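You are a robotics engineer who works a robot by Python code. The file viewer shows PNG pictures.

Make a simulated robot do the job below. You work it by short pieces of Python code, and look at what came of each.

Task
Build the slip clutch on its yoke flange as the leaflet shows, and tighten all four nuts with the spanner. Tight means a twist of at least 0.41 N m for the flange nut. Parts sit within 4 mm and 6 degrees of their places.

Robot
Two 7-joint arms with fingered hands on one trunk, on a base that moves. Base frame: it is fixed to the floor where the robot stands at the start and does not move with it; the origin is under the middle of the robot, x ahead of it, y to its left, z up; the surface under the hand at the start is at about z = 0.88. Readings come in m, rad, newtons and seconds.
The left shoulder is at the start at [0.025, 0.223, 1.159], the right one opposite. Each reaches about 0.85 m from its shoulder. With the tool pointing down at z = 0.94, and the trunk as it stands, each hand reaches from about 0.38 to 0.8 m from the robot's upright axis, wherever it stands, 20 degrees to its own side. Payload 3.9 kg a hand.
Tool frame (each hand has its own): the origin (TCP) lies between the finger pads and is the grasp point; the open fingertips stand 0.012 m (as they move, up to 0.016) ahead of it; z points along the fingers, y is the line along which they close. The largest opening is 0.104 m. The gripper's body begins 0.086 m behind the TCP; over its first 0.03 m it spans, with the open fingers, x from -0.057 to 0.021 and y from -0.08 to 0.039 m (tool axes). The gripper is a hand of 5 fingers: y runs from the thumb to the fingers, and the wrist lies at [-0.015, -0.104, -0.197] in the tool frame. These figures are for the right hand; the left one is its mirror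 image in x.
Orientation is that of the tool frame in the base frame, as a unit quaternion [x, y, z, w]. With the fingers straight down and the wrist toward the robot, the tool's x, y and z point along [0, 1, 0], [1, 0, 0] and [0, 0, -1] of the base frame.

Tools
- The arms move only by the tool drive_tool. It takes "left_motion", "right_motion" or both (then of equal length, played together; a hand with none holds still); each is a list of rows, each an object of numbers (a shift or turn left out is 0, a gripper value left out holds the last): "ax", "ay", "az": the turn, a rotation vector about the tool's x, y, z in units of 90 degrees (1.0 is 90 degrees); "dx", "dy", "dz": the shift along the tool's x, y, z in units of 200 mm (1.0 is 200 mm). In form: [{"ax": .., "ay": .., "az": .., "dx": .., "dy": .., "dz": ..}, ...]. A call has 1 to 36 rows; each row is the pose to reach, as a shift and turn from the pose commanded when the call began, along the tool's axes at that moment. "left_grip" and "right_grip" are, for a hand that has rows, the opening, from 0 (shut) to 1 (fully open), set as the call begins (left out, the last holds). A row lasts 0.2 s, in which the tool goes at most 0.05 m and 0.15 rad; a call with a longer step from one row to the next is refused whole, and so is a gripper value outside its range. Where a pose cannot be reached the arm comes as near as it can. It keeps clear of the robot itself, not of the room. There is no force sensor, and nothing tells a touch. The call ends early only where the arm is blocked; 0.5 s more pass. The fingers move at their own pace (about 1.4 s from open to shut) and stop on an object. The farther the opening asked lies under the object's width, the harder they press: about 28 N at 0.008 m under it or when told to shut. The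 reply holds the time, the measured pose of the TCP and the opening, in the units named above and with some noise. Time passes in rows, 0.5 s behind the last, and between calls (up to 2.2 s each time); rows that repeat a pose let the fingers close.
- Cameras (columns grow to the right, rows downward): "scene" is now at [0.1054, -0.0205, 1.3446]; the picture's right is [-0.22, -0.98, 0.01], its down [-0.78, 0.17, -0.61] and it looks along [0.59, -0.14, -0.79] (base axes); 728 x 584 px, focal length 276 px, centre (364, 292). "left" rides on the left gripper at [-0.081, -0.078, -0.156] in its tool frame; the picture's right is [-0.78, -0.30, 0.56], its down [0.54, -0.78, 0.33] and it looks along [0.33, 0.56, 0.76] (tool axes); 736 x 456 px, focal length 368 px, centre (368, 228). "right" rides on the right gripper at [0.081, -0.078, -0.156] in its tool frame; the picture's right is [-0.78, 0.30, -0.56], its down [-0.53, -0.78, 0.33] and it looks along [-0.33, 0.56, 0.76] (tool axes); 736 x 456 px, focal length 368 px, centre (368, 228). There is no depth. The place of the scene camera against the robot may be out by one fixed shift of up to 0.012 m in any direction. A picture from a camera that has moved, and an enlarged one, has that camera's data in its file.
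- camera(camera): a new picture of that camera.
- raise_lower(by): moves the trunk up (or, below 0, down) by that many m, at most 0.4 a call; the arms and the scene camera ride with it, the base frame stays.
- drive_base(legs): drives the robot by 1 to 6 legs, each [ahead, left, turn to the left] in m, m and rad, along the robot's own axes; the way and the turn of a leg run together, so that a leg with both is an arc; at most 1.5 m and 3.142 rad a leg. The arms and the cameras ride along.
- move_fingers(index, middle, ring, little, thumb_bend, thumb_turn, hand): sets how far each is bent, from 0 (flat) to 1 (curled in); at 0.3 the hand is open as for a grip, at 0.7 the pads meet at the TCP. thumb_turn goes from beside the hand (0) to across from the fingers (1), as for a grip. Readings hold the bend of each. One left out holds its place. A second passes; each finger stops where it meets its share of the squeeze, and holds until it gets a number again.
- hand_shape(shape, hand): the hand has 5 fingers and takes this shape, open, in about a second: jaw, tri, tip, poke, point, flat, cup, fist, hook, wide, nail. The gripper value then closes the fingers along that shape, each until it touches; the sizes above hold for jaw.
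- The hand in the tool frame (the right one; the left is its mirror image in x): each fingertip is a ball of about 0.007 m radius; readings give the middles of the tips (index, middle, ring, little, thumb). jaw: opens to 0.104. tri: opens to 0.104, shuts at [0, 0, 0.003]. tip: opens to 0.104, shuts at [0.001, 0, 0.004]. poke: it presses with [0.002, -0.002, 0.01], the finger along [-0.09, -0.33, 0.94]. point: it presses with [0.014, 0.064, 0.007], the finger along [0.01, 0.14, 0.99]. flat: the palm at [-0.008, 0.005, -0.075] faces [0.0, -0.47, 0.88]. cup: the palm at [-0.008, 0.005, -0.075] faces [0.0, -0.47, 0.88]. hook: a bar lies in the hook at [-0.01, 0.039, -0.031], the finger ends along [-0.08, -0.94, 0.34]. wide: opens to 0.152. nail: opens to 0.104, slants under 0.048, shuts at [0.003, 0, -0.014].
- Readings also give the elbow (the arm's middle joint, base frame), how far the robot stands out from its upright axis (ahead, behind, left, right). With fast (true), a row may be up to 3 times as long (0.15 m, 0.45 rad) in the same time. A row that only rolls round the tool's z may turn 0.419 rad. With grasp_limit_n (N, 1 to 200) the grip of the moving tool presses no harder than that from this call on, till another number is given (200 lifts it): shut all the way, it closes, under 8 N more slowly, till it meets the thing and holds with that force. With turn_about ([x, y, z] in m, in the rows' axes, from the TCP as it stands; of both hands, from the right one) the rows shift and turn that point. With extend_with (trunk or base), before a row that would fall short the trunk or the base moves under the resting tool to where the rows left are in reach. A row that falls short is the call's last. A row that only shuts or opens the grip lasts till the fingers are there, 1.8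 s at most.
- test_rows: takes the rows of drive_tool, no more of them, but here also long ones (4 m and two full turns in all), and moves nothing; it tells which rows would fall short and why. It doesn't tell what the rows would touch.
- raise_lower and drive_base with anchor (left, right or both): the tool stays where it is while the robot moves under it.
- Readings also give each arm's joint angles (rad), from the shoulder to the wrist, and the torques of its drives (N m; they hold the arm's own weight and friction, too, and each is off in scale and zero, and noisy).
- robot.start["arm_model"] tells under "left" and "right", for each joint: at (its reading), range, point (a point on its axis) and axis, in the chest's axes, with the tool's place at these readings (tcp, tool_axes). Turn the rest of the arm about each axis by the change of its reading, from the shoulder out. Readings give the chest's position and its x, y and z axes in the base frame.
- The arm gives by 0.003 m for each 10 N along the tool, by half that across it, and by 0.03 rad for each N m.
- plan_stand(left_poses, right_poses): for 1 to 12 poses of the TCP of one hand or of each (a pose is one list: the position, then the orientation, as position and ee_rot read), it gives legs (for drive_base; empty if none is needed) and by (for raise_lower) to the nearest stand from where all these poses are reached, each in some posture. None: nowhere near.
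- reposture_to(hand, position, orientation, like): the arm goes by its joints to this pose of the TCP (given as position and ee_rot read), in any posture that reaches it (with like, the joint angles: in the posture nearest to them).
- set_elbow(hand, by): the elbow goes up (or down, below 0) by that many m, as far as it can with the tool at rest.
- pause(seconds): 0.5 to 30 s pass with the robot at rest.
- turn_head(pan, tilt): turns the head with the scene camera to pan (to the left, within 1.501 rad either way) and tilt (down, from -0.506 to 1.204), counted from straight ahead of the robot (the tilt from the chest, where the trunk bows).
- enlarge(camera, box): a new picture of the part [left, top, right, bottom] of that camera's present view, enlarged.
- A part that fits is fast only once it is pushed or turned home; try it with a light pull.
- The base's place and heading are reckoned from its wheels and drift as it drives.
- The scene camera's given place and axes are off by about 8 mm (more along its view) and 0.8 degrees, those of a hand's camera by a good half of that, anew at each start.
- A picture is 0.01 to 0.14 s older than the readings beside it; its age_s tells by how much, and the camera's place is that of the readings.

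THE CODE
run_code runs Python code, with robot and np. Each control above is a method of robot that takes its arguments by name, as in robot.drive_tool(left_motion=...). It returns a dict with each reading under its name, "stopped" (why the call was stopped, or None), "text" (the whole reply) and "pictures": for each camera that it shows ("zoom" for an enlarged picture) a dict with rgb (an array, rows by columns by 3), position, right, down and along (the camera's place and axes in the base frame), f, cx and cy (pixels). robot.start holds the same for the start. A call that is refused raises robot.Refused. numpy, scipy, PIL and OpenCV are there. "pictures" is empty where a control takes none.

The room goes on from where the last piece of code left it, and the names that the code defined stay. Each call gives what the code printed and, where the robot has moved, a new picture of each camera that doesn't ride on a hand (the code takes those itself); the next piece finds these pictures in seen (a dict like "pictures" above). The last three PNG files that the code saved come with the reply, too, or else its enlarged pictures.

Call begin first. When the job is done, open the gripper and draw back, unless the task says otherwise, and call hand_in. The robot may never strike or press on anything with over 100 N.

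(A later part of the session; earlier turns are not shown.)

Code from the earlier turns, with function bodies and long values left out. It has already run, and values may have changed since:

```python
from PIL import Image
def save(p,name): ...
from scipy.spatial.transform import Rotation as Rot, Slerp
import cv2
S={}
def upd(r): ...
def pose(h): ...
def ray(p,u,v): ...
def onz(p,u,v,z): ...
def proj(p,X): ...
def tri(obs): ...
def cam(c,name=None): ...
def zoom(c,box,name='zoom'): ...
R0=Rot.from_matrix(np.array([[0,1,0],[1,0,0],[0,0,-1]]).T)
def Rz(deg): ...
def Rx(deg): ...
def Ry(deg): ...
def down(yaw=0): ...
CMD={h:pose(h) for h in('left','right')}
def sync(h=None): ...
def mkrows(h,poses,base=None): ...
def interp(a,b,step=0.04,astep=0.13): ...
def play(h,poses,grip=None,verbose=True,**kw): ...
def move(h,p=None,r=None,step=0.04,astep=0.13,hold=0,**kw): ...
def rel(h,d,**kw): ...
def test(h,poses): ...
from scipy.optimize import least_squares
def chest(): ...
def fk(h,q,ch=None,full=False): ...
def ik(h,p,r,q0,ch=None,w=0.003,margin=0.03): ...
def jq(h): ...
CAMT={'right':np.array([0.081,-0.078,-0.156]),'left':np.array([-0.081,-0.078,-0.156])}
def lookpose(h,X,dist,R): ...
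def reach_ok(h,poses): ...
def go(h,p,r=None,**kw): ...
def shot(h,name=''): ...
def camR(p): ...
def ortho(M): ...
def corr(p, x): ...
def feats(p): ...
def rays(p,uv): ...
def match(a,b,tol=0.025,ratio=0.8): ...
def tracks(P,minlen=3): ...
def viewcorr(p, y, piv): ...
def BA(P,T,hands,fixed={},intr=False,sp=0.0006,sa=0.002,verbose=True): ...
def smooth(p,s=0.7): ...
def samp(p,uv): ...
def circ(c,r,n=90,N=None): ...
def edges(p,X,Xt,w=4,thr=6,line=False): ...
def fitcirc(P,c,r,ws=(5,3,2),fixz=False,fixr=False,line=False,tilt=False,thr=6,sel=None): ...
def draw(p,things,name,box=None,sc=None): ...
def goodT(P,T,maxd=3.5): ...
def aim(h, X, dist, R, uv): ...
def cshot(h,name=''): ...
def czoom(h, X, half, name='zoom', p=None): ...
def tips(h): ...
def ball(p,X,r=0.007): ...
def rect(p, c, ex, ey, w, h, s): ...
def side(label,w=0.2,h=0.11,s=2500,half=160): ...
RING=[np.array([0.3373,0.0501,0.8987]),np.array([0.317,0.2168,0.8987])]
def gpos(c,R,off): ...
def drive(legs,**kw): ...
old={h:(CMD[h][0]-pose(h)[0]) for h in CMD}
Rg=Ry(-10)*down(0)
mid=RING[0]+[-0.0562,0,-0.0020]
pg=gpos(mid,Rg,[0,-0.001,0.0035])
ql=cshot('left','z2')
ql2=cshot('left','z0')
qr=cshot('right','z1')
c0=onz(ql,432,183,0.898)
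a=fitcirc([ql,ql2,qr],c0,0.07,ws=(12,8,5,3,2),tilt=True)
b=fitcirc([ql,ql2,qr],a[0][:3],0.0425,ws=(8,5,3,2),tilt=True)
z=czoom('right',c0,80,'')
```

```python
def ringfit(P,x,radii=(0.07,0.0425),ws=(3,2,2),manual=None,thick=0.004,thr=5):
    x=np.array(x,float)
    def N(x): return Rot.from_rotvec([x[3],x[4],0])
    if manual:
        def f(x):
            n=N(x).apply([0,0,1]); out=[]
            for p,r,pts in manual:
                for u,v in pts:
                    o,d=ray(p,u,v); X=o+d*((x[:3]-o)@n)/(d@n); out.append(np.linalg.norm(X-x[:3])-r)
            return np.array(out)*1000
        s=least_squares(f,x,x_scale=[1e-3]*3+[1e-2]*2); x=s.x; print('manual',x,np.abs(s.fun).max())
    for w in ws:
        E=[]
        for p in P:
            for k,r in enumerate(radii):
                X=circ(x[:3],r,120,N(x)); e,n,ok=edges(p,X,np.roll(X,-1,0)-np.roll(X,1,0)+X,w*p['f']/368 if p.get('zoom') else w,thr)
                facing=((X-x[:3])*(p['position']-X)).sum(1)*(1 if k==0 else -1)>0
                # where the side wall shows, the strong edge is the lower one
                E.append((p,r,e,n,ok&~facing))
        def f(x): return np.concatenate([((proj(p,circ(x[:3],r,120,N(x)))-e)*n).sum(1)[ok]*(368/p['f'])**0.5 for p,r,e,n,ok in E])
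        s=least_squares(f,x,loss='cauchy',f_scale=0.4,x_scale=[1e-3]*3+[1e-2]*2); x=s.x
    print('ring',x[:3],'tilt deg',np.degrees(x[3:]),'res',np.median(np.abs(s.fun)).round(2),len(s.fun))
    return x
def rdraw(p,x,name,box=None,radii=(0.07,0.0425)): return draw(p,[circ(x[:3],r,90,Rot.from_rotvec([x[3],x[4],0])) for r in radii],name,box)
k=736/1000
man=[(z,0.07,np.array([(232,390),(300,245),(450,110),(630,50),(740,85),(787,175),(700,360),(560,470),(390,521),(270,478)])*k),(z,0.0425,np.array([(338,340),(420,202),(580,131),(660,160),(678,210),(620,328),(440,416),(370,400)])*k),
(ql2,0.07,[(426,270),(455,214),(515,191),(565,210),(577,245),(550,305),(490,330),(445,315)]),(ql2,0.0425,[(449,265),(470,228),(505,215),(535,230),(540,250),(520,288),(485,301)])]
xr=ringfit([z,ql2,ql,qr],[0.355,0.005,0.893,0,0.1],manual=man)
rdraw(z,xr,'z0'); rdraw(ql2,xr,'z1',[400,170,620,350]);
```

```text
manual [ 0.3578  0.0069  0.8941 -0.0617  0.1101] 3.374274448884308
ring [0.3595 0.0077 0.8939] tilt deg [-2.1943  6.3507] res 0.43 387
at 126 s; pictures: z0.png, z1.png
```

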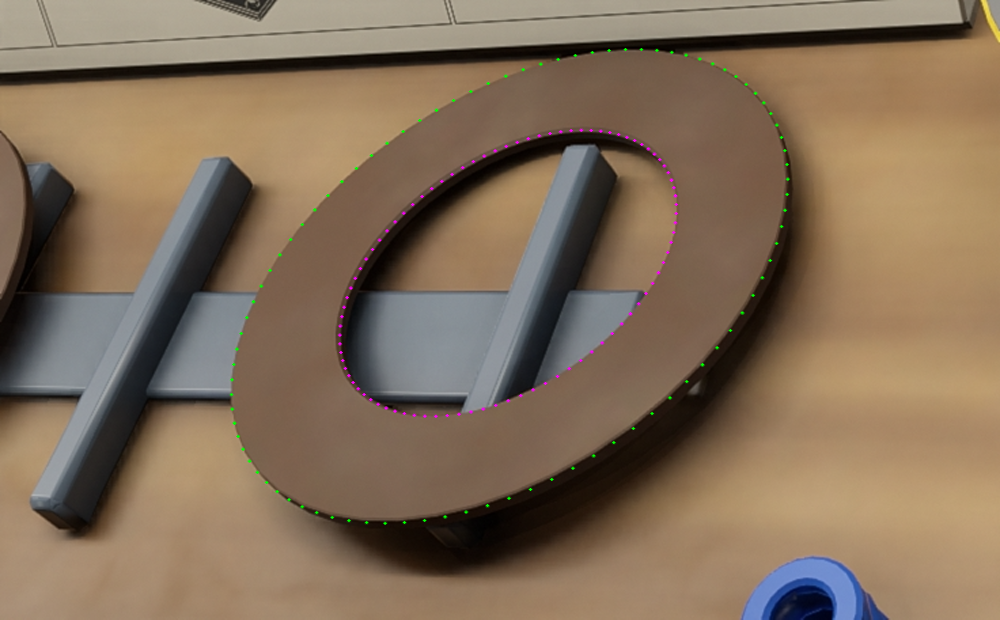

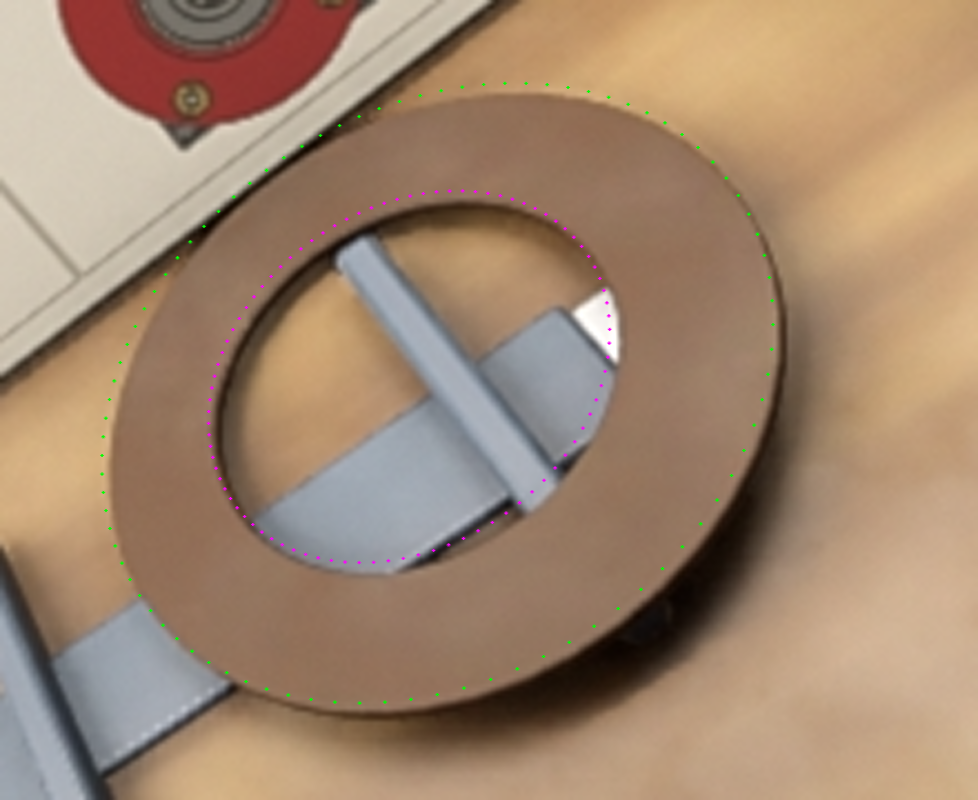

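```python
def sweep(h,p,q0,lean=None,ch=None,y0=0,step=10):
    L_=lean or Rot.identity()
    q,e=ik(h,p,Rz(y0)*L_*R0,q0,ch)
    q,e=ik(h,p,Rz(y0)*L_*R0,q,ch,w=0.0005)
    if e>0.002: return None
    out=[]
    for s in(-1,1):
        qq=q.copy();y=y0
        while abs(y-y0)<270:
            q2,e=ik(h,p,Rz(y+s*step)*L_*R0,qq,ch,w=0.002)
            if e>0.002 or np.abs(q2-qq).max()>0.6: break
            qq=q2;y+=s*step
        out.append(y)
    return out,np.round(q,2)
qA=np.array([2.18,1.2,-1.3,2.2,-1.47,1.6,-2.1]); qB=np.array([2.18,1.2,-1.3,2.2,1.67,-1.6,1.04])
print(jq('right'),jq('left'),chest())
for p in([0.33,-0.04,0.9],[0.44,-0.21,1.03],[0.3,-0.21,1.03],[0.55,-0.21,1.03]):
    for q0 in(qA,qB): print(p,sweep('right',np.array(p),q0))
```

```text
[ 2.466  1.829 -2.03   2.3   -1.141  0.922 -2.304] [ 2.248  0.454 -1.927  2.327  1.133 -1.381  1.95 ] (array([-0.1336, -0.0017,  1.1575]), array([[ 0.9987,  0.0004,  0.0511],
       [-0.0003,  1.    , -0.0015],
       [-0.0511,  0.0015,  0.9987]]))
[0.33, -0.04, 0.9] ([-270, 60], array([ 1.56,  0.47, -1.7 ,  2.03, -2.34,  1.47, -1.5 ]))
[0.33, -0.04, 0.9] ([-110, 230], array([ 1.56,  0.47, -1.7 ,  2.03,  0.8 , -1.47,  1.64]))
[0.44, -0.21, 1.03] ([-130, 30], array([ 1.8 ,  0.83, -1.59,  1.74, -1.96,  1.27, -2.17]))
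[0.44, -0.21, 1.03] ([-130, 130], array([ 1.8 ,  0.83, -1.59,  1.74,  1.19, -1.27,  0.98]))
[0.3, -0.21, 1.03] ([-270, 40], array([ 1.85,  1.07, -1.56,  2.28, -1.96,  1.44, -1.9 ]))
[0.3, -0.21, 1.03] ([-120, 220], array([ 1.85,  1.07, -1.56,  2.28,  1.19, -1.44,  1.24]))
[0.55, -0.21, 1.03] ([-80, 20], array([ 1.77,  0.57, -1.6 ,  1.18, -1.87,  1.14, -2.45]))
[0.55, -0.21, 1.03] ([-80, 70], array([ 1.77,  0.57, -1.6 ,  1.18,  1.27, -1.14,  0.69]))
at 126 s; pictures: none, as the robot has not moved
```

```python
go('left',[0.25,0.25,1.1],down(0))
go('right',[0.25,-0.42,1.22],down(0))
def repost(h,p,R,q0):
    q,e=ik(h,np.array(p),R,q0); q,e=ik(h,np.array(p),R,q,w=0.0005)
    r=upd(robot.reposture_to(hand=h,position=list(map(float,p)),orientation=list(map(float,R.as_quat())),like=list(map(float,q))))
    print('repost',r['stopped'],pose(h)[0],jq(h),q,e); CMD[h]=(np.array(p,float),R)
    if np.linalg.norm(pose(h)[0]-p)>0.005: sync(h); print('resync')
repost('right',[0.27,-0.42,1.2],down(0),qB)
upd(robot.hand_shape(shape='tri',hand='right'))
move('right',grip=0.27,hold=5); print(S['right_fingertips'])
move('right',grip=0.37,hold=3); print(S['right_fingertips'])
```

```text
left at [0.2506 0.2519 1.1009] err mm [0.6 1.9 0.9] deg [-0.2 -0.  -0.2] w 0.0115 t 127.4
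right at [ 0.2516 -0.4204  1.22  ] err mm [ 1.6 -0.4  0. ] deg [ 0.2  0.2 -0.2] w 0.1037 t 129.5
repost None [ 0.2693 -0.4196  1.2006] [ 2.039  1.405 -1.208  1.852  1.576 -1.712  0.44 ] [ 2.1519  1.4098 -1.3397  1.8463  1.5859 -1.69    0.4352] 7.471232677688566e-09
right at [ 0.27   -0.4202  1.1988] err mm [ 0.  -0.2 -1.2] deg [ 0.2 -0.1  0.2] w 0.0279 t 139.4
[[0.009, 0.0211, 0.0049], [-0.0089, 0.0208, 0.0036], [-0.0251, -0.0073, -0.0559], [-0.0375, -0.0093, -0.0615], [-0.0005, -0.0216, 0.0038]]
right at [ 0.27   -0.4202  1.1988] err mm [ 0.  -0.2 -1.2] deg [ 0.2 -0.1  0.2] w 0.0367 t 140.8
[[0.0091, 0.0259, 0.0033], [-0.0091, 0.0263, 0.0037], [-0.0251, -0.0073, -0.0559], [-0.0375, -0.0093, -0.0615], [0.0, -0.0265, 0.0031]]
at 141 s; pictures: scene
```

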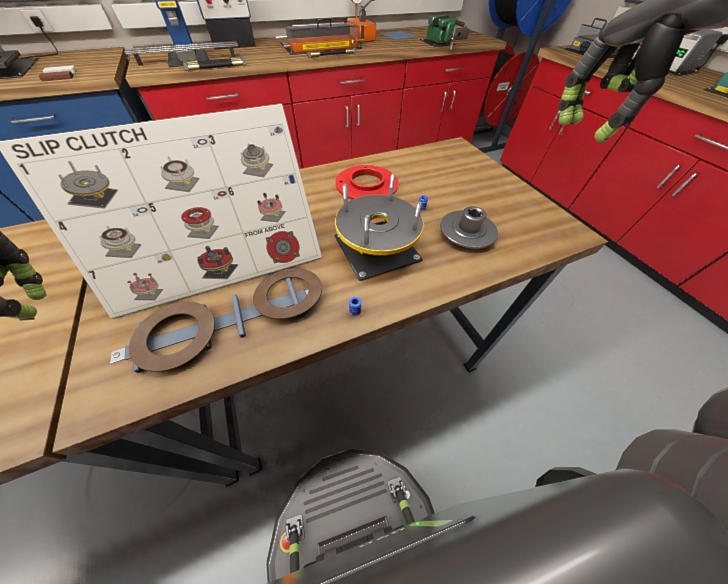

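```python
go('right',[0.27,-0.2,1.12],down(20))
VV=[]
for pp,R in[([0.27,-0.09,1.02],Rx(15)*down(20)),([0.33,-0.07,1.0],down(55)),([0.325,-0.04,0.95],down(55))]:
    go('right',pp,R); VV.append(cshot('right',''))
for v in VV: v['nomask']=False
xr=ringfit(VV,xr,ws=(5,3,2,2)); rdraw(VV[2],xr,'z0'); rdraw(VV[0],xr,'z1')
for v in VV: ringfit([v],xr)
```

```text
right at [ 0.271  -0.1997  1.1208] err mm [1.  0.3 0.8] deg [ 0.2  0.  -0. ] w 0.0367 t 143.2
right at [ 0.2689 -0.0889  1.0195] err mm [-1.1  1.1 -0.5] deg [0.1 0.3 0.1] w 0.0368 t 144.5
right at [ 0.33   -0.0705  0.9994] err mm [ 0.  -0.5 -0.6] deg [0.1 0.1 0.3] w 0.0368 t 146.7
right at [ 0.3253 -0.0404  0.9506] err mm [ 0.3 -0.4  0.6] deg [0.2 0.2 0.3] w 0.0368 t 147.6
ring [0.3569 0.0067 0.8954] tilt deg [-3.8871  5.154 ] res 0.53 284
ring [0.3563 0.0062 0.8966] tilt deg [-3.6893  5.5552] res 0.34 99
ring [0.3579 0.008  0.8905] tilt deg [-2.3512  6.6709] res 0.24 112
ring [0.358  0.0073 0.8927] tilt deg [-2.4293  6.3888] res 0.22 80
at 148 s; pictures: scene, z0.png, z1.png
```

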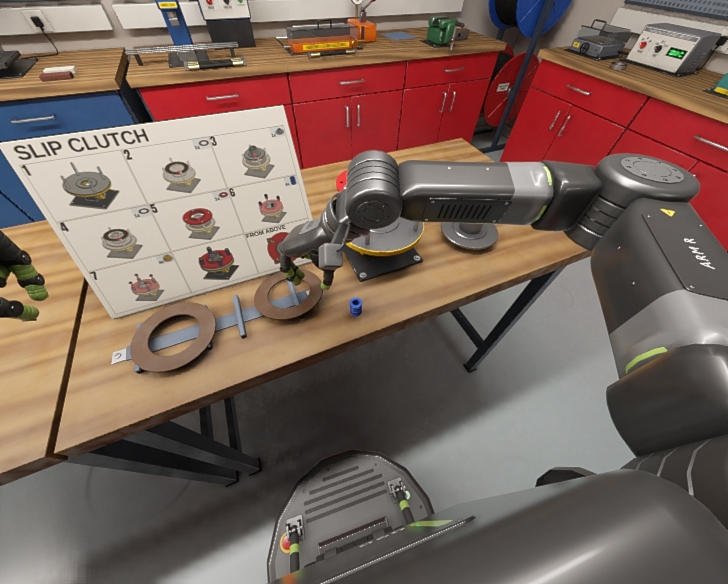

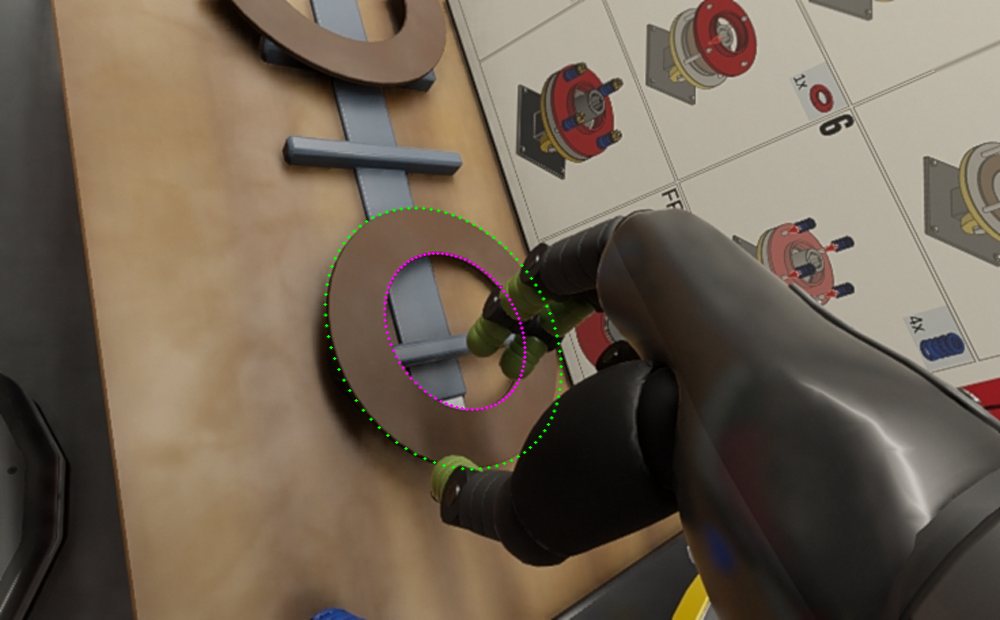

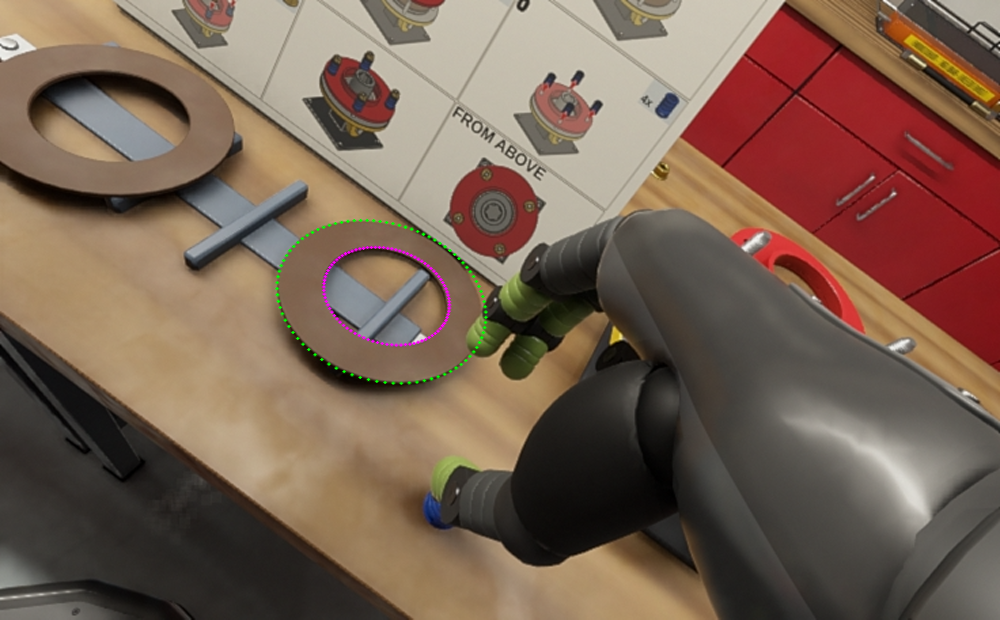

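```python
Xw=np.array([0.335,-0.02,0.9])
for R in[Rx(-60)*down(0),Rx(-55)*down(10),Rx(-60)*down(20)]:
    p,R=aim('left',Xw,0.42,R,(590,230)); print(p,p+R.apply(CAMT['left']),test('left',interp(CMD['left'],(p,R))).split('\n')[0])
p,R=aim('left',Xw,0.42,Rx(-55)*down(0),(590,230)); print(p)
go('left',p,R)
ql=cshot('left','z0'); zl=czoom('left',xr[:3],85,'',ql); zr=czoom('right',xr[:3],170,'')
xa=ringfit([zl],xr,ws=(3,2,1,0.7)); xb=ringfit([zr],xr,ws=(3,2,1,1)); xc=ringfit([zl,zr],xr,ws=(3,2,1,1))
rdraw(zl,xa,'z1'); rdraw(zr,xb,'z2');
```

```text
[0.2784 0.252  0.9065] [0.2004 0.3466 1.0546] every row is in reach
[0.2567 0.2436 0.9398] [0.1939 0.3179 1.1057] every row is in reach
[0.2373 0.2384 0.93  ] [0.1917 0.3221 1.097 ] every row is in reach
[0.2784 0.2504 0.9301]
left at [0.2798 0.2534 0.9271] err mm [ 1.4  3.  -3. ] deg [-0.4  0.1 -0.2] w 0.0116 t 150.0
ring [0.3576 0.0122 0.8948] tilt deg [-1.984   5.7593] res 0.27 100
ring [0.3583 0.0075 0.8925] tilt deg [-2.2032  6.6016] res 0.13 103
ring [0.3587 0.0076 0.892 ] tilt deg [-2.1937  6.5564] res 0.22 218
at 150 s; pictures: scene, z0.png, z1.png, z2.png
```

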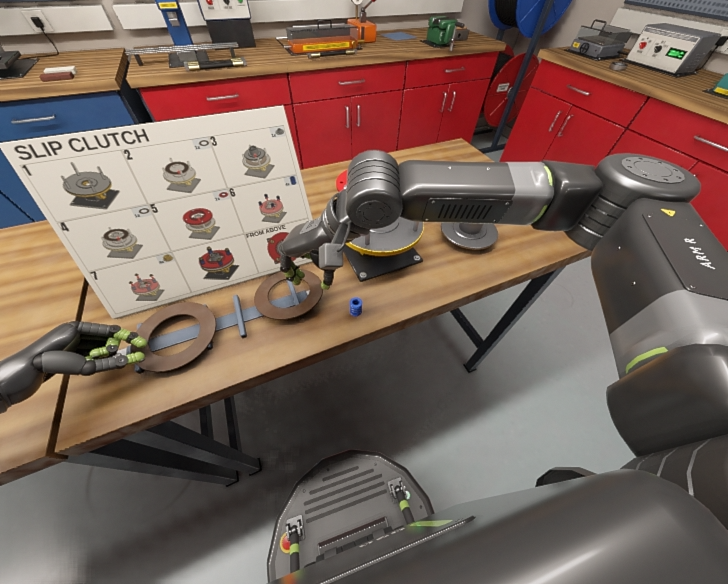

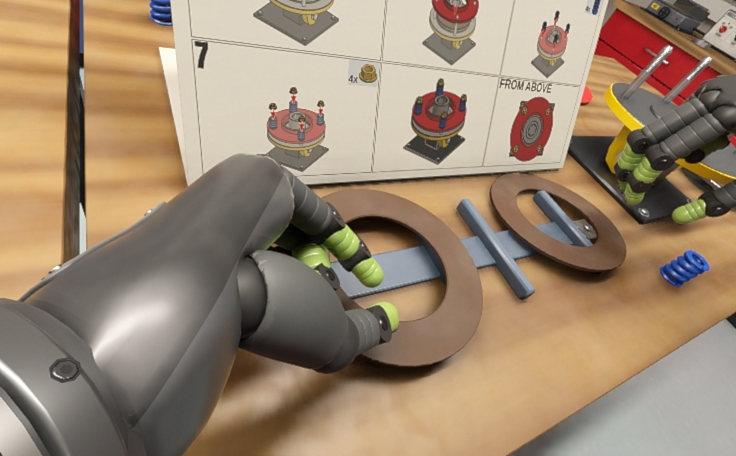

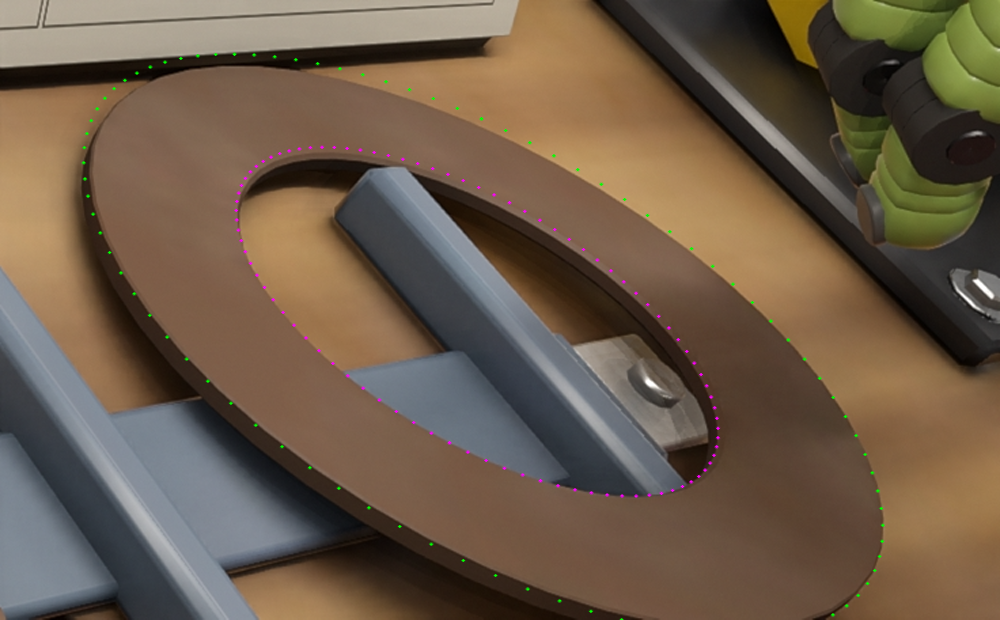

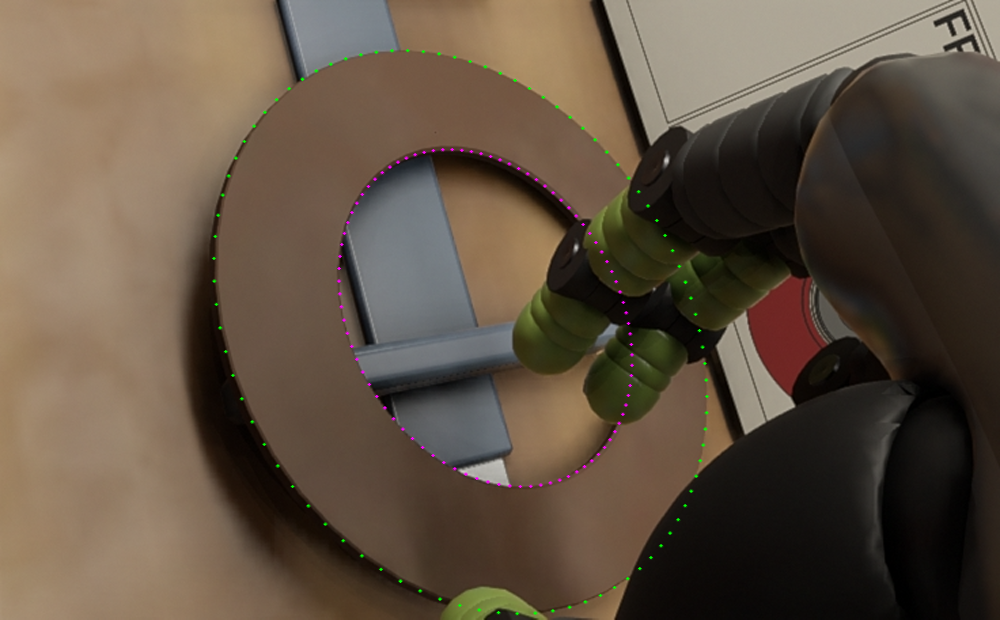

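```python
rel('left',[0,0,0.02])
xr=xb.copy()
k=0.736
print('crossbar far end top',tri([(zl,385*k,172*k),(z,578*k,148*k)]))
# spine: far top edge and near top edge
for zz in(0.884,0.886,0.888):
    print(zz,'far edge',onz(zr,510*k,449*k,zz),onz(zr,432*k,160*k,zz),'| from left',onz(zl,465*k,352*k,zz),onz(zl,350*k,372*k,zz),'| earlier',onz(z,641*k,292*k,zz),onz(z,360*k,293*k,zz))
im=rect(zr,[0.345,0.0,0.886],[0,-1,0],[-1,0,0],0.16,0.16,5000)
for g in np.arange(-0.08,0.081,0.02):
    cv2.line(im,(int((g+0.08)*5000),0),(int((g+0.08)*5000),800),(255,255,0),1); cv2.line(im,(0,int((g+0.08)*5000)),(800,int((g+0.08)*5000)),(255,255,0),1)
Image.fromarray(im).save('z0.png')
```

```text
left at [0.2792 0.2515 0.9473] err mm [ 0.8  1.1 -2.8] deg [-0.4  0.1 -0.2] w 0.0116 t 151.4
crossbar far end top (array([0.3925, 0.0045, 0.8933]), [array([-0.5, -4.2]), array([0.1, 3.2])])
0.884 far edge [ 0.3596 -0.0245  0.884 ] [0.3519 0.0501 0.884 ] | from left [0.3568 0.0042 0.884 ] [0.3534 0.0353 0.884 ] | earlier [ 0.362  -0.0235  0.884 ] [0.3532 0.055  0.884 ]
0.886 far edge [ 0.3583 -0.0248  0.886 ] [0.3507 0.0491 0.886 ] | from left [0.3552 0.0076 0.886 ] [0.3519 0.0383 0.886 ] | earlier [ 0.3609 -0.0251  0.886 ] [0.3521 0.053  0.886 ]
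0.888 far edge [ 0.3571 -0.0251  0.888 ] [0.3495 0.0481 0.888 ] | from left [0.3536 0.0109 0.888 ] [0.3503 0.0413 0.888 ] | earlier [ 0.3598 -0.0267  0.888 ] [0.3511 0.051  0.888 ]
at 151 s; pictures: scene, z0.png
```

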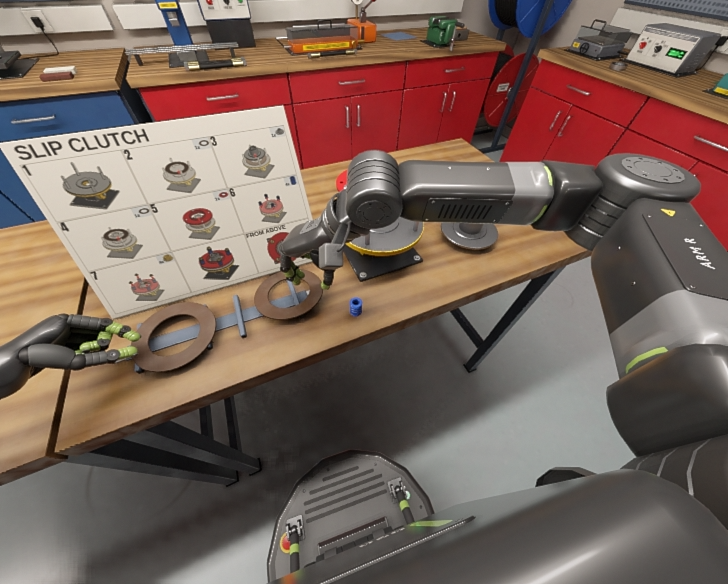

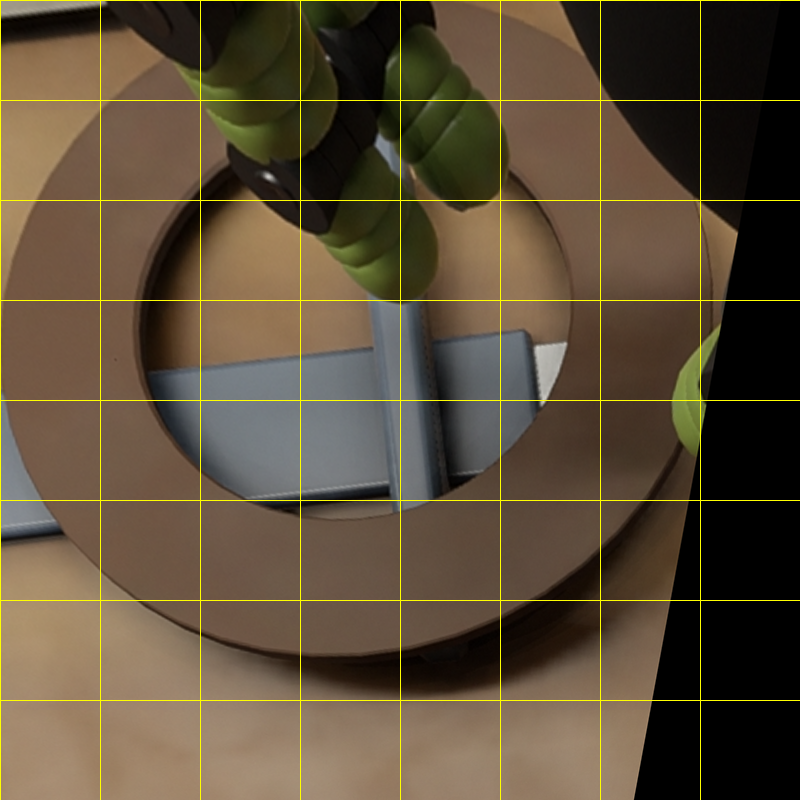

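```python
def ringgrasp(xr,yaw,dz=0.0005):
    N=Rot.from_rotvec([xr[3],xr[4],0]); R=N*down(yaw)
    # ring top centre in the tool frame
    return gpos(xr[:3],R,[0,0.0556-0.0003,0.0038-0.002+dz]),R
pg,Rg=ringgrasp(xr,63)
go('right',pg+[0,0,0.02],Rg,step=0.015); go('right',pg,step=0.005,hold=1)
def intool(h,xr):
    p,r=pose(h); N=Rot.from_rotvec([xr[3],xr[4],0]); n=r.inv().apply(N.apply([0,0,1]))
    c=r.inv().apply(xr[:3]-p); print('ring centre in tool',c*1000,'normal',n)
    for i in(0,1,4):
        t=np.array(S[h+'_fingertips'][i]); d=t-c; hh=d@n; print('  tip',i,'above top %.1f mm, radius %.1f'%(hh*1000,np.linalg.norm(d-hh*n)*1000))
    return c,n
zr=czoom('right',xr[:3],190,''); xb=ringfit([zr],xr,ws=(2,1,1)); intool('right',xb); rdraw(zr,xb,'z0')
zl=czoom('left',pg,55,'z1')
```

```text
right at [ 0.3338 -0.0412  0.9192] err mm [ 0.1  0.4 -0.4] deg [ 0.2 -0.1 -0.1] w 0.0368 t 152.6
right at [ 0.3342 -0.0415  0.8996] err mm [0.5 0.1 0. ] deg [ 0.   0.1 -0.1] w 0.0366 t 153.8
ring [0.3603 0.011  0.8888] tilt deg [-1.7906  5.9974] res 0.21 71
ring centre in tool [-0.0049 59.3808  5.6729] normal [ 0.0073 -0.0111 -0.9999]
  tip 0 above top 2.1 mm, radius 35.0
  tip 1 above top 2.3 mm, radius 34.3
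  tip 4 above top 3.5 mm, radius 85.8
at 154 s; pictures: scene, z0.png, z1.png
```

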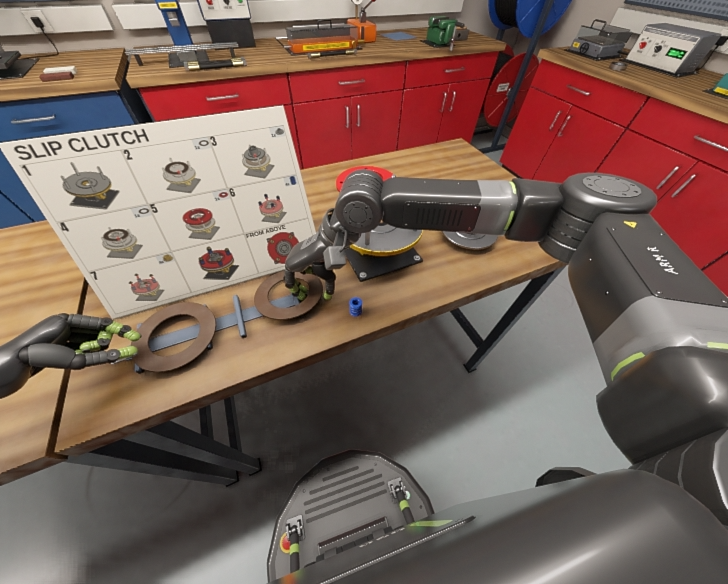

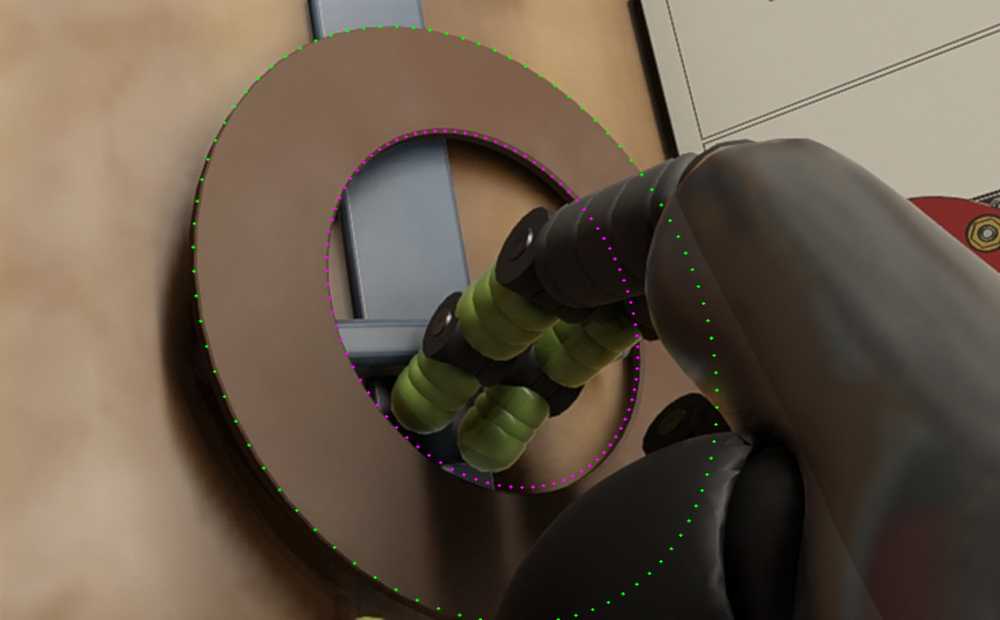

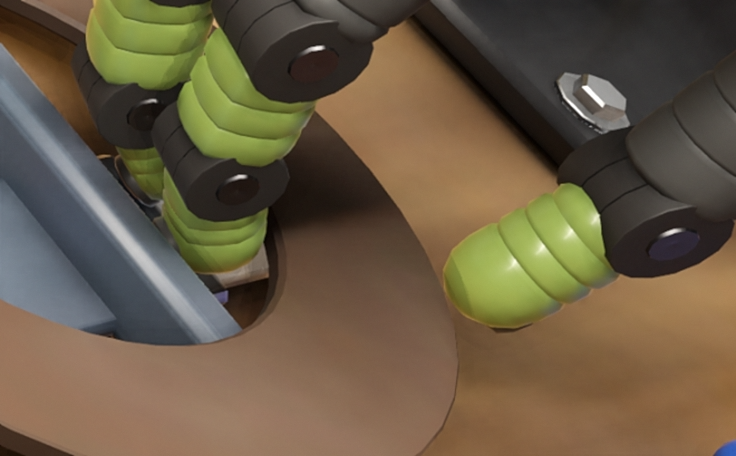

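```python
def ringfit2(P,x,radii=(0.07,0.0425),ws=(2,1.2,0.7),thick=0.004,thr=4,fitth=False):
    x=np.r_[np.array(x,float)[:5],thick]
    def N(x): return Rot.from_rotvec([x[3],x[4],0])
    def pts(x,r,low): return circ(x[:3]-N(x).apply([0,0,x[5]*low]),r,180,N(x))
    for w in ws:
        E=[]
        for p in P:
            sc=p['f']/368
            for k,r in enumerate(radii):
                X=pts(x,r,0); facing=((X-x[:3])*(p['position']-X)).sum(1)*(1 if k==0 else -1)>0
                sep=np.linalg.norm(proj(p,X)-proj(p,pts(x,r,1)),axis=1)
                for low in(0,1):
                    X=pts(x,r,low); e,n,ok=edges(p,X,np.roll(X,-1,0)-np.roll(X,1,0)+X,w*sc,thr)
                    a=samp(p,e+n*3);b=samp(p,e-n*3)
                    def brown(c): return (c[:,0]>c[:,1]*1.15)&(c[:,0]<c[:,1]*1.7)&(c[:,1]>c[:,2])&(c[:,0]>35)
                    def green(c): return c[:,1]>c[:,0]*1.02+ 0*c[:,2]
                    ok&=(brown(a)|brown(b))
                    sn=np.abs(((proj(p,pts(x,r,0))-proj(p,pts(x,r,1)))*n).sum(1))
                    ok&=(facing&(sn>2*w*sc)) if low else (~facing|(sn>2*w*sc))
                    E.append((p,r,low,e,n,ok))
        def f(x): return np.concatenate([((proj(p,pts(x,r,low))-e)*n).sum(1)[ok] for p,r,low,e,n,ok in E]+[[(x[5]-thick)*(1e3 if fitth else 1e6)]])
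        s=least_squares(f,x,loss='cauchy',f_scale=0.7,x_scale=[1e-3]*3+[1e-2]*2+[1e-3]); x=s.x
    print('ring',x[:3],'tilt deg',np.degrees(x[3:5]),'th',x[5].round(4),'res',np.median(np.abs(s.fun)).round(2),len(s.fun))
    return x[:5]
man=[(zr,0.07,np.array([(193,240),(230,115),(290,54),(385,27),(500,60),(600,130),(640,172),(715,400)])*k),(zr,0.0425,np.array([(327,265),(345,190),(390,143),(440,129),(520,153),(575,195),(640,370),(610,455),(570,485),(530,492),(440,463),(380,408),(345,350)])*k)]
xb=ringfit([],xr,manual=man,ws=()) if False else None
def manfit(x,man):
    def f(x):
        n=Rot.from_rotvec([x[3],x[4],0]).apply([0,0,1]); out=[]
        for p,r,pts in man:
            for u,v in pts:
                o,d=ray(p,u,v); X=o+d*((x[:3]-o)@n)/(d@n); out.append(np.linalg.norm(X-x[:3])-r)
        return np.array(out)*1000
    s=least_squares(f,np.array(x,float),x_scale=[1e-3]*3+[1e-2]*2); print('manual',s.x[:3],np.degrees(s.x[3:]),np.abs(s.fun).max()); return s.x
xb=manfit(xr,man); xb=ringfit2([zr],xb,fitth=True); intool('right',xb); rdraw(zr,xb,'z0')
draw(zl,[circ(xb[:3],r,180,Rot.from_rotvec([xb[3],xb[4],0])) for r in(0.07,0.0425)]+[ball(zl,X) for X in tips('right')[[0,4]]],'z1');
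```

```text
manual [0.3597 0.0098 0.8906] [-2.404   6.7199] 1.7243451786503883
ring [0.3597 0.0093 0.8909] tilt deg [-1.9602  6.7488] th 0.0067 res 0.32 237
ring centre in tool [-0.021  57.4009  3.753 ] normal [-0.0031 -0.0025 -1.    ]
  tip 0 above top -0.2 mm, radius 33.1
  tip 1 above top 0.2 mm, radius 32.4
  tip 4 above top 0.9 mm, radius 83.9
at 154 s; pictures: z0.png, z1.png
```

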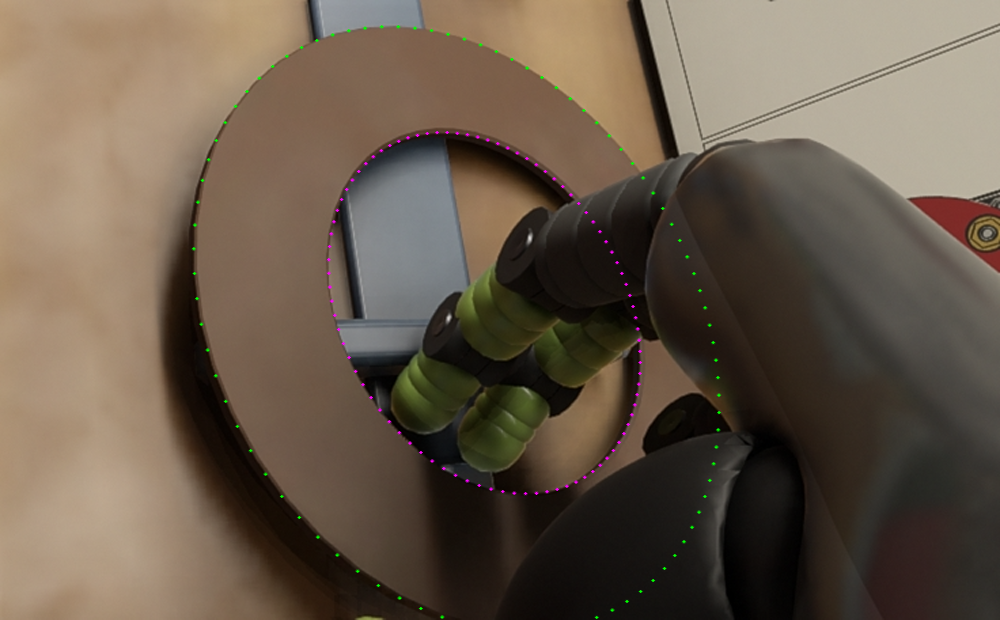

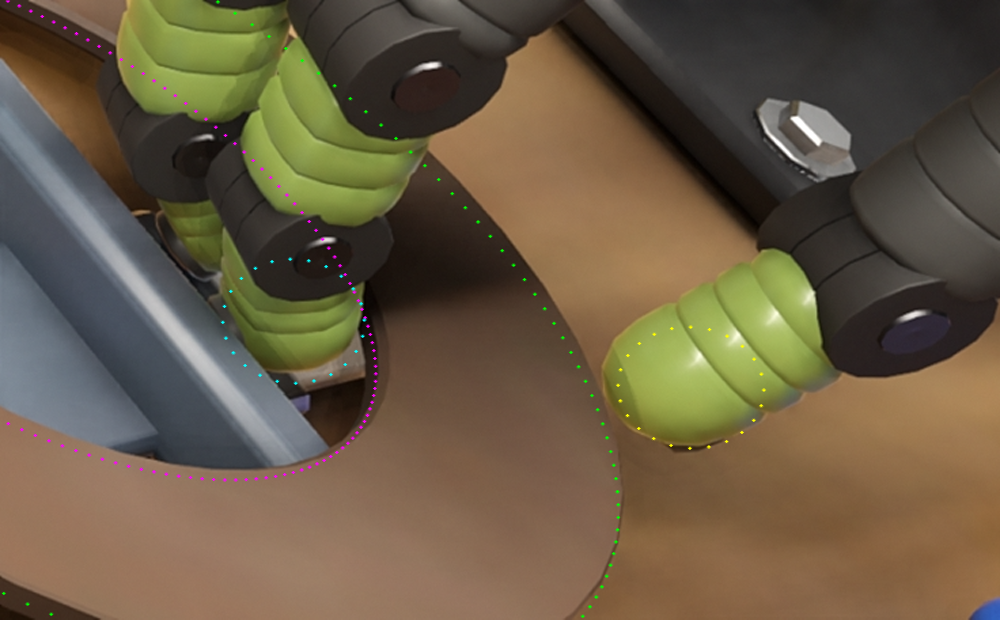

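```python
move('right',CMD['right'][0]+CMD['right'][1].apply([0,0.0005,0.0012]),hold=1)
move('right',grip=0.0,hold=8,grasp_limit_n=5); print(S['right_fingertips'])
zr=czoom('right',xr[:3],190,''); xb=ringfit2([zr],xb,ws=(3,2,1,0.7)); intool('right',xb); rdraw(zr,xb,'z0')
zl=czoom('left',pg+[0.01,0.02,0],85,'z1')
```

```text
right at [ 0.3341 -0.0418  0.899 ] err mm [ 0.3 -0.6  0.7] deg [ 0.   0.1 -0.1] w 0.0368 t 154.6
right at [ 0.3342 -0.0411  0.8978] err mm [ 0.4  0.1 -0.5] deg [ 0.   0.1 -0.1] w 0.0229 t 156.9
[[0.0096, 0.0186, 0.004], [-0.0086, 0.0183, 0.005], [-0.0254, -0.0053, -0.0647], [-0.037, -0.0065, -0.0693], [-0.0007, -0.0211, 0.0018]]
ring [0.3566 0.0074 0.8915] tilt deg [-1.9475  7.0528] th 0.004 res 0.41 212
ring centre in tool [ 1.8634 53.7252  1.8268] normal [-0.0079 -0.0003 -1.    ]
  tip 0 above top -2.2 mm, radius 36.0
  tip 1 above top -3.1 mm, radius 36.9
  tip 4 above top 0.1 mm, radius 74.9
at 157 s; pictures: scene, z0.png, z1.png
```

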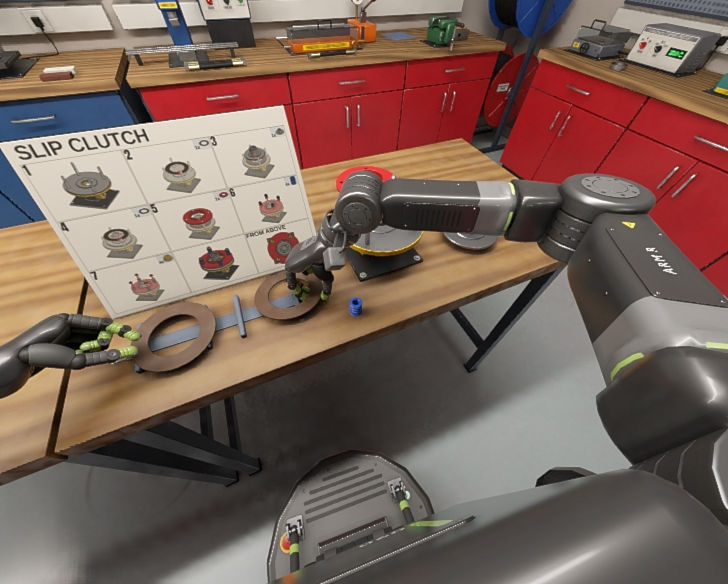

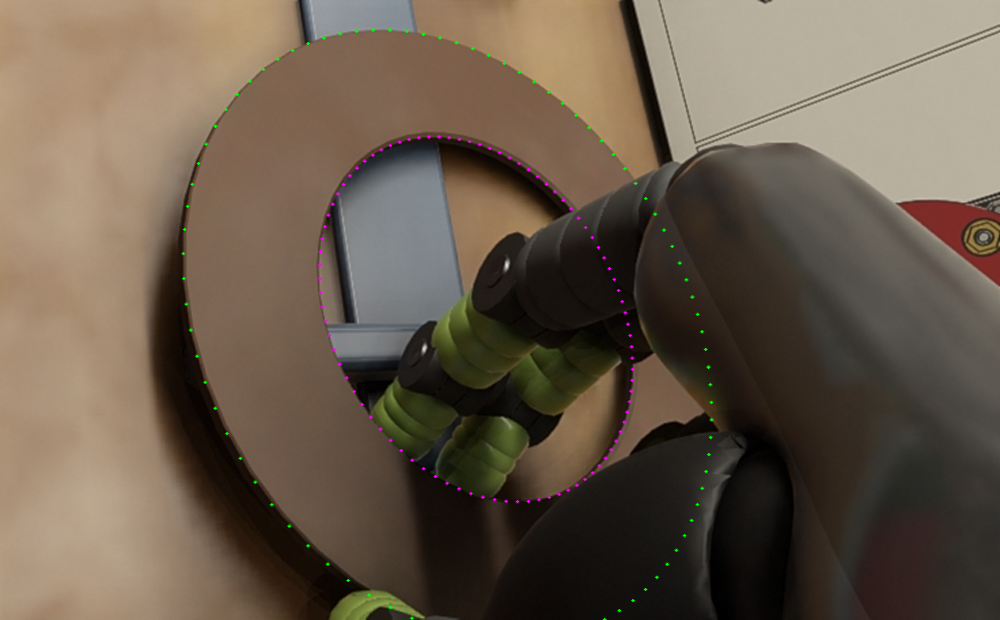

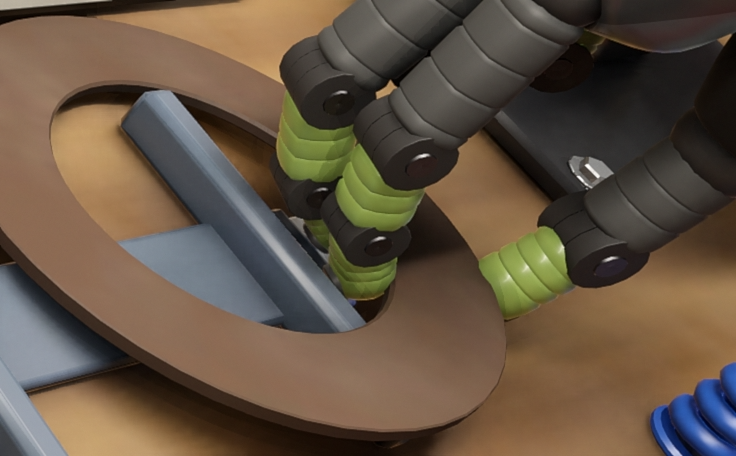

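```python
move('right',grip=0.0,hold=3,grasp_limit_n=10); print(S['right_fingertips'])
rel('right',[0,0,0.012],step=0.002,hold=1); print(S['right_fingertips'])
zr=czoom('right',xb[:3]+[0,0,0.012],190,''); xc=ringfit2([zr],xb+[0,0,0.012,0,0],ws=(8,5,3,2,1,0.7)); intool('right',xc); rdraw(zr,xc,'z0')
zl=czoom('left',pg+[0.01,0.02,0.01],85,'z1')
```

```text
right at [ 0.3342 -0.041   0.8978] err mm [ 0.4  0.2 -0.5] deg [ 0.   0.1 -0.1] w 0.0218 t 157.8
[[0.0096, 0.0186, 0.004], [-0.0076, 0.0177, 0.0045], [-0.0245, -0.0052, -0.0655], [-0.038, -0.0053, -0.0701], [-0.0007, -0.0197, 0.0033]]
right at [ 0.3346 -0.0396  0.9112] err mm [0.8 1.6 0.9] deg [-0.1  0.1 -0. ] w 0.0218 t 159.3
[[0.0096, 0.0186, 0.004], [-0.008, 0.018, 0.0048], [-0.0245, -0.0052, -0.0655], [-0.038, -0.0053, -0.0701], [-0.0007, -0.0197, 0.0033]]
ring [0.357  0.0082 0.9021] tilt deg [-3.8213  9.2066] th 0.004 res 0.36 218
ring centre in tool [ 1.1455 53.4124  4.5571] normal [-0.0271  0.0438 -0.9987]
  tip 0 above top -1.2 mm, radius 35.8
  tip 1 above top -1.5 mm, radius 36.5
  tip 4 above top -1.9 mm, radius 73.1
at 159 s; pictures: scene, z0.png, z1.png
```

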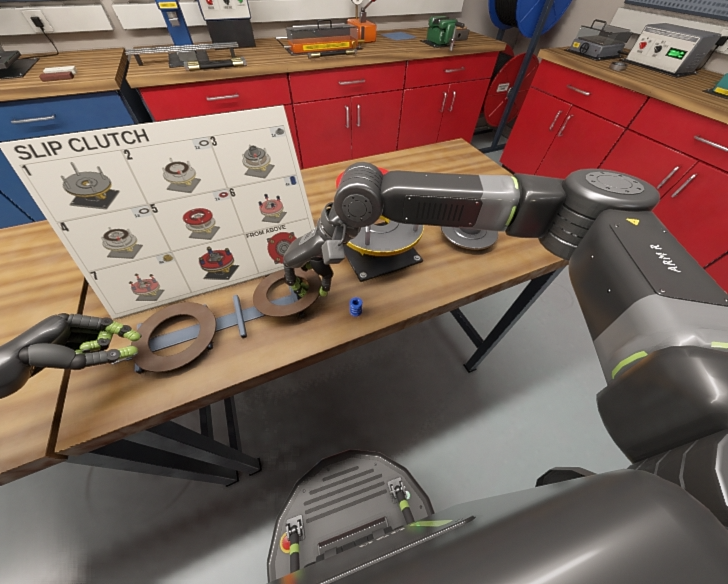

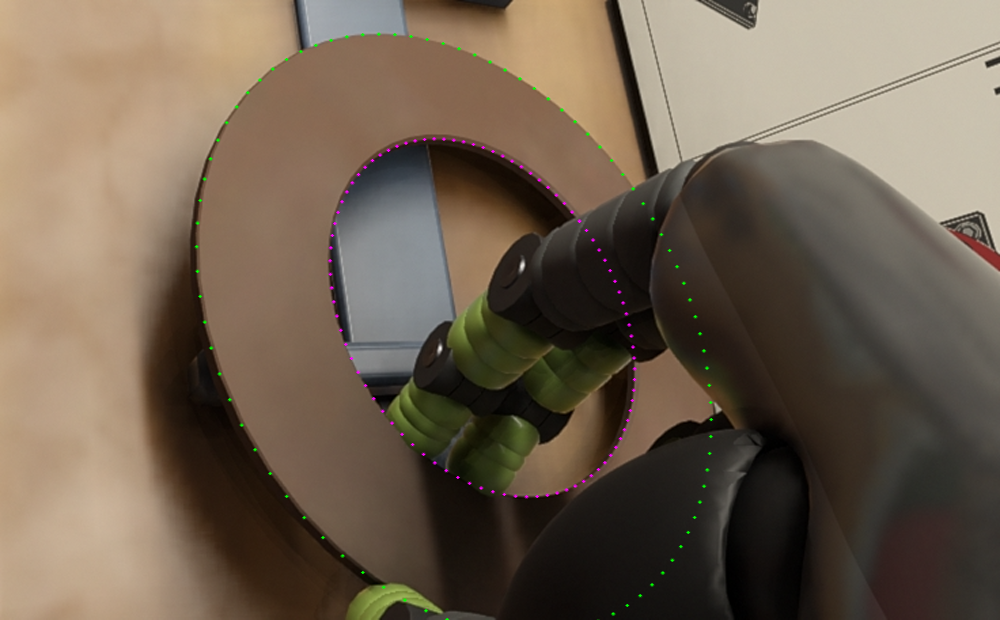

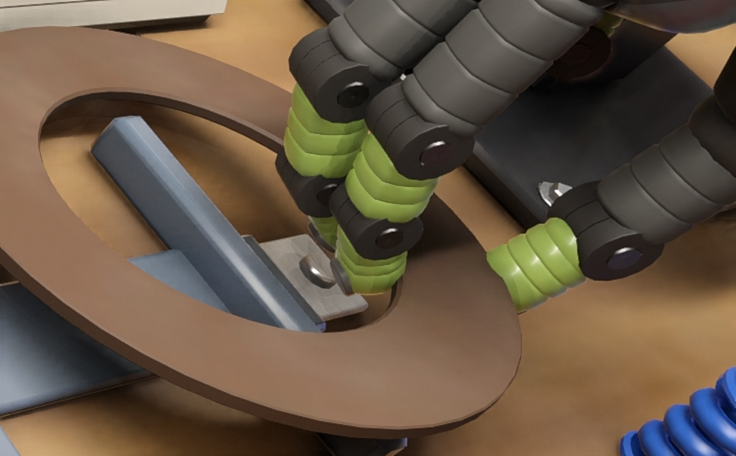

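```python
def ring_in_hand(h,prev,name='',ws=(4,2,1,0.7),radii=(0.07,0.0425)):
    # prev: (centre, normal) in the tool frame
    p,r=pose(h); c=p+r.apply(prev[0]); n=r.apply(prev[1]); rv=np.cross([0,0,1],n); rv=rv/np.linalg.norm(rv)*np.arccos(n[2])
    z=czoom(h,c,195,''); x=ringfit2([z],np.r_[c,rv[:2]],ws=ws,radii=radii); t=intool(h,x)
    if name: rdraw(z,x,name,radii=radii)
    return x,t
RT=intool('right',xc)
def level(h,RT,yaw):
    # hand orientation that makes the held ring level
    n=down(yaw).apply(RT[1]); rv=np.cross(n,[0,0,1]); return Rot.from_rotvec(rv/np.linalg.norm(rv)*np.arccos(n[2]))*down(yaw)
move('right',CMD['right'][0]+[-0.005,0,0.012],level('right',RT,63),step=0.004,astep=0.03)
xc,RT=ring_in_hand('right',RT)
upd(robot.pause(seconds=8))
xc,RT=ring_in_hand('right',RT,'z0')
```

```text
ring centre in tool [ 1.1455 53.4124  4.5571] normal [-0.0271  0.0438 -0.9987]
  tip 0 above top -1.2 mm, radius 35.8
  tip 1 above top -1.5 mm, radius 36.5
  tip 4 above top -1.9 mm, radius 73.1
right at [ 0.3293 -0.0424  0.9222] err mm [ 0.5 -1.2 -0.1] deg [0.1 0.1 0. ] w 0.0219 t 161.1
ring [0.3541 0.0105 0.9192] tilt deg [-0.1526 -2.5234] th 0.004 res 0.54 225
ring centre in tool [ 1.9634 58.1629  5.5545] normal [ 0.0163  0.0273 -0.9995]
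  tip 0 above top 0.6 mm, radius 40.3
  tip 1 above top 0.2 mm, radius 41.0
  tip 4 above top 0.5 mm, radius 77.3
ring [0.3521 0.0085 0.9227] tilt deg [ 0.7409 -0.8011] th 0.004 res 0.36 192
ring centre in tool [ 2.9086 55.5507  1.8758] normal [-0.0157  0.0266 -0.9995]
  tip 0 above top -3.2 mm, radius 37.5
  tip 1 above top -3.0 mm, radius 38.7
  tip 4 above top -3.5 mm, radius 75.3
at 169 s; pictures: scene, z0.png
```

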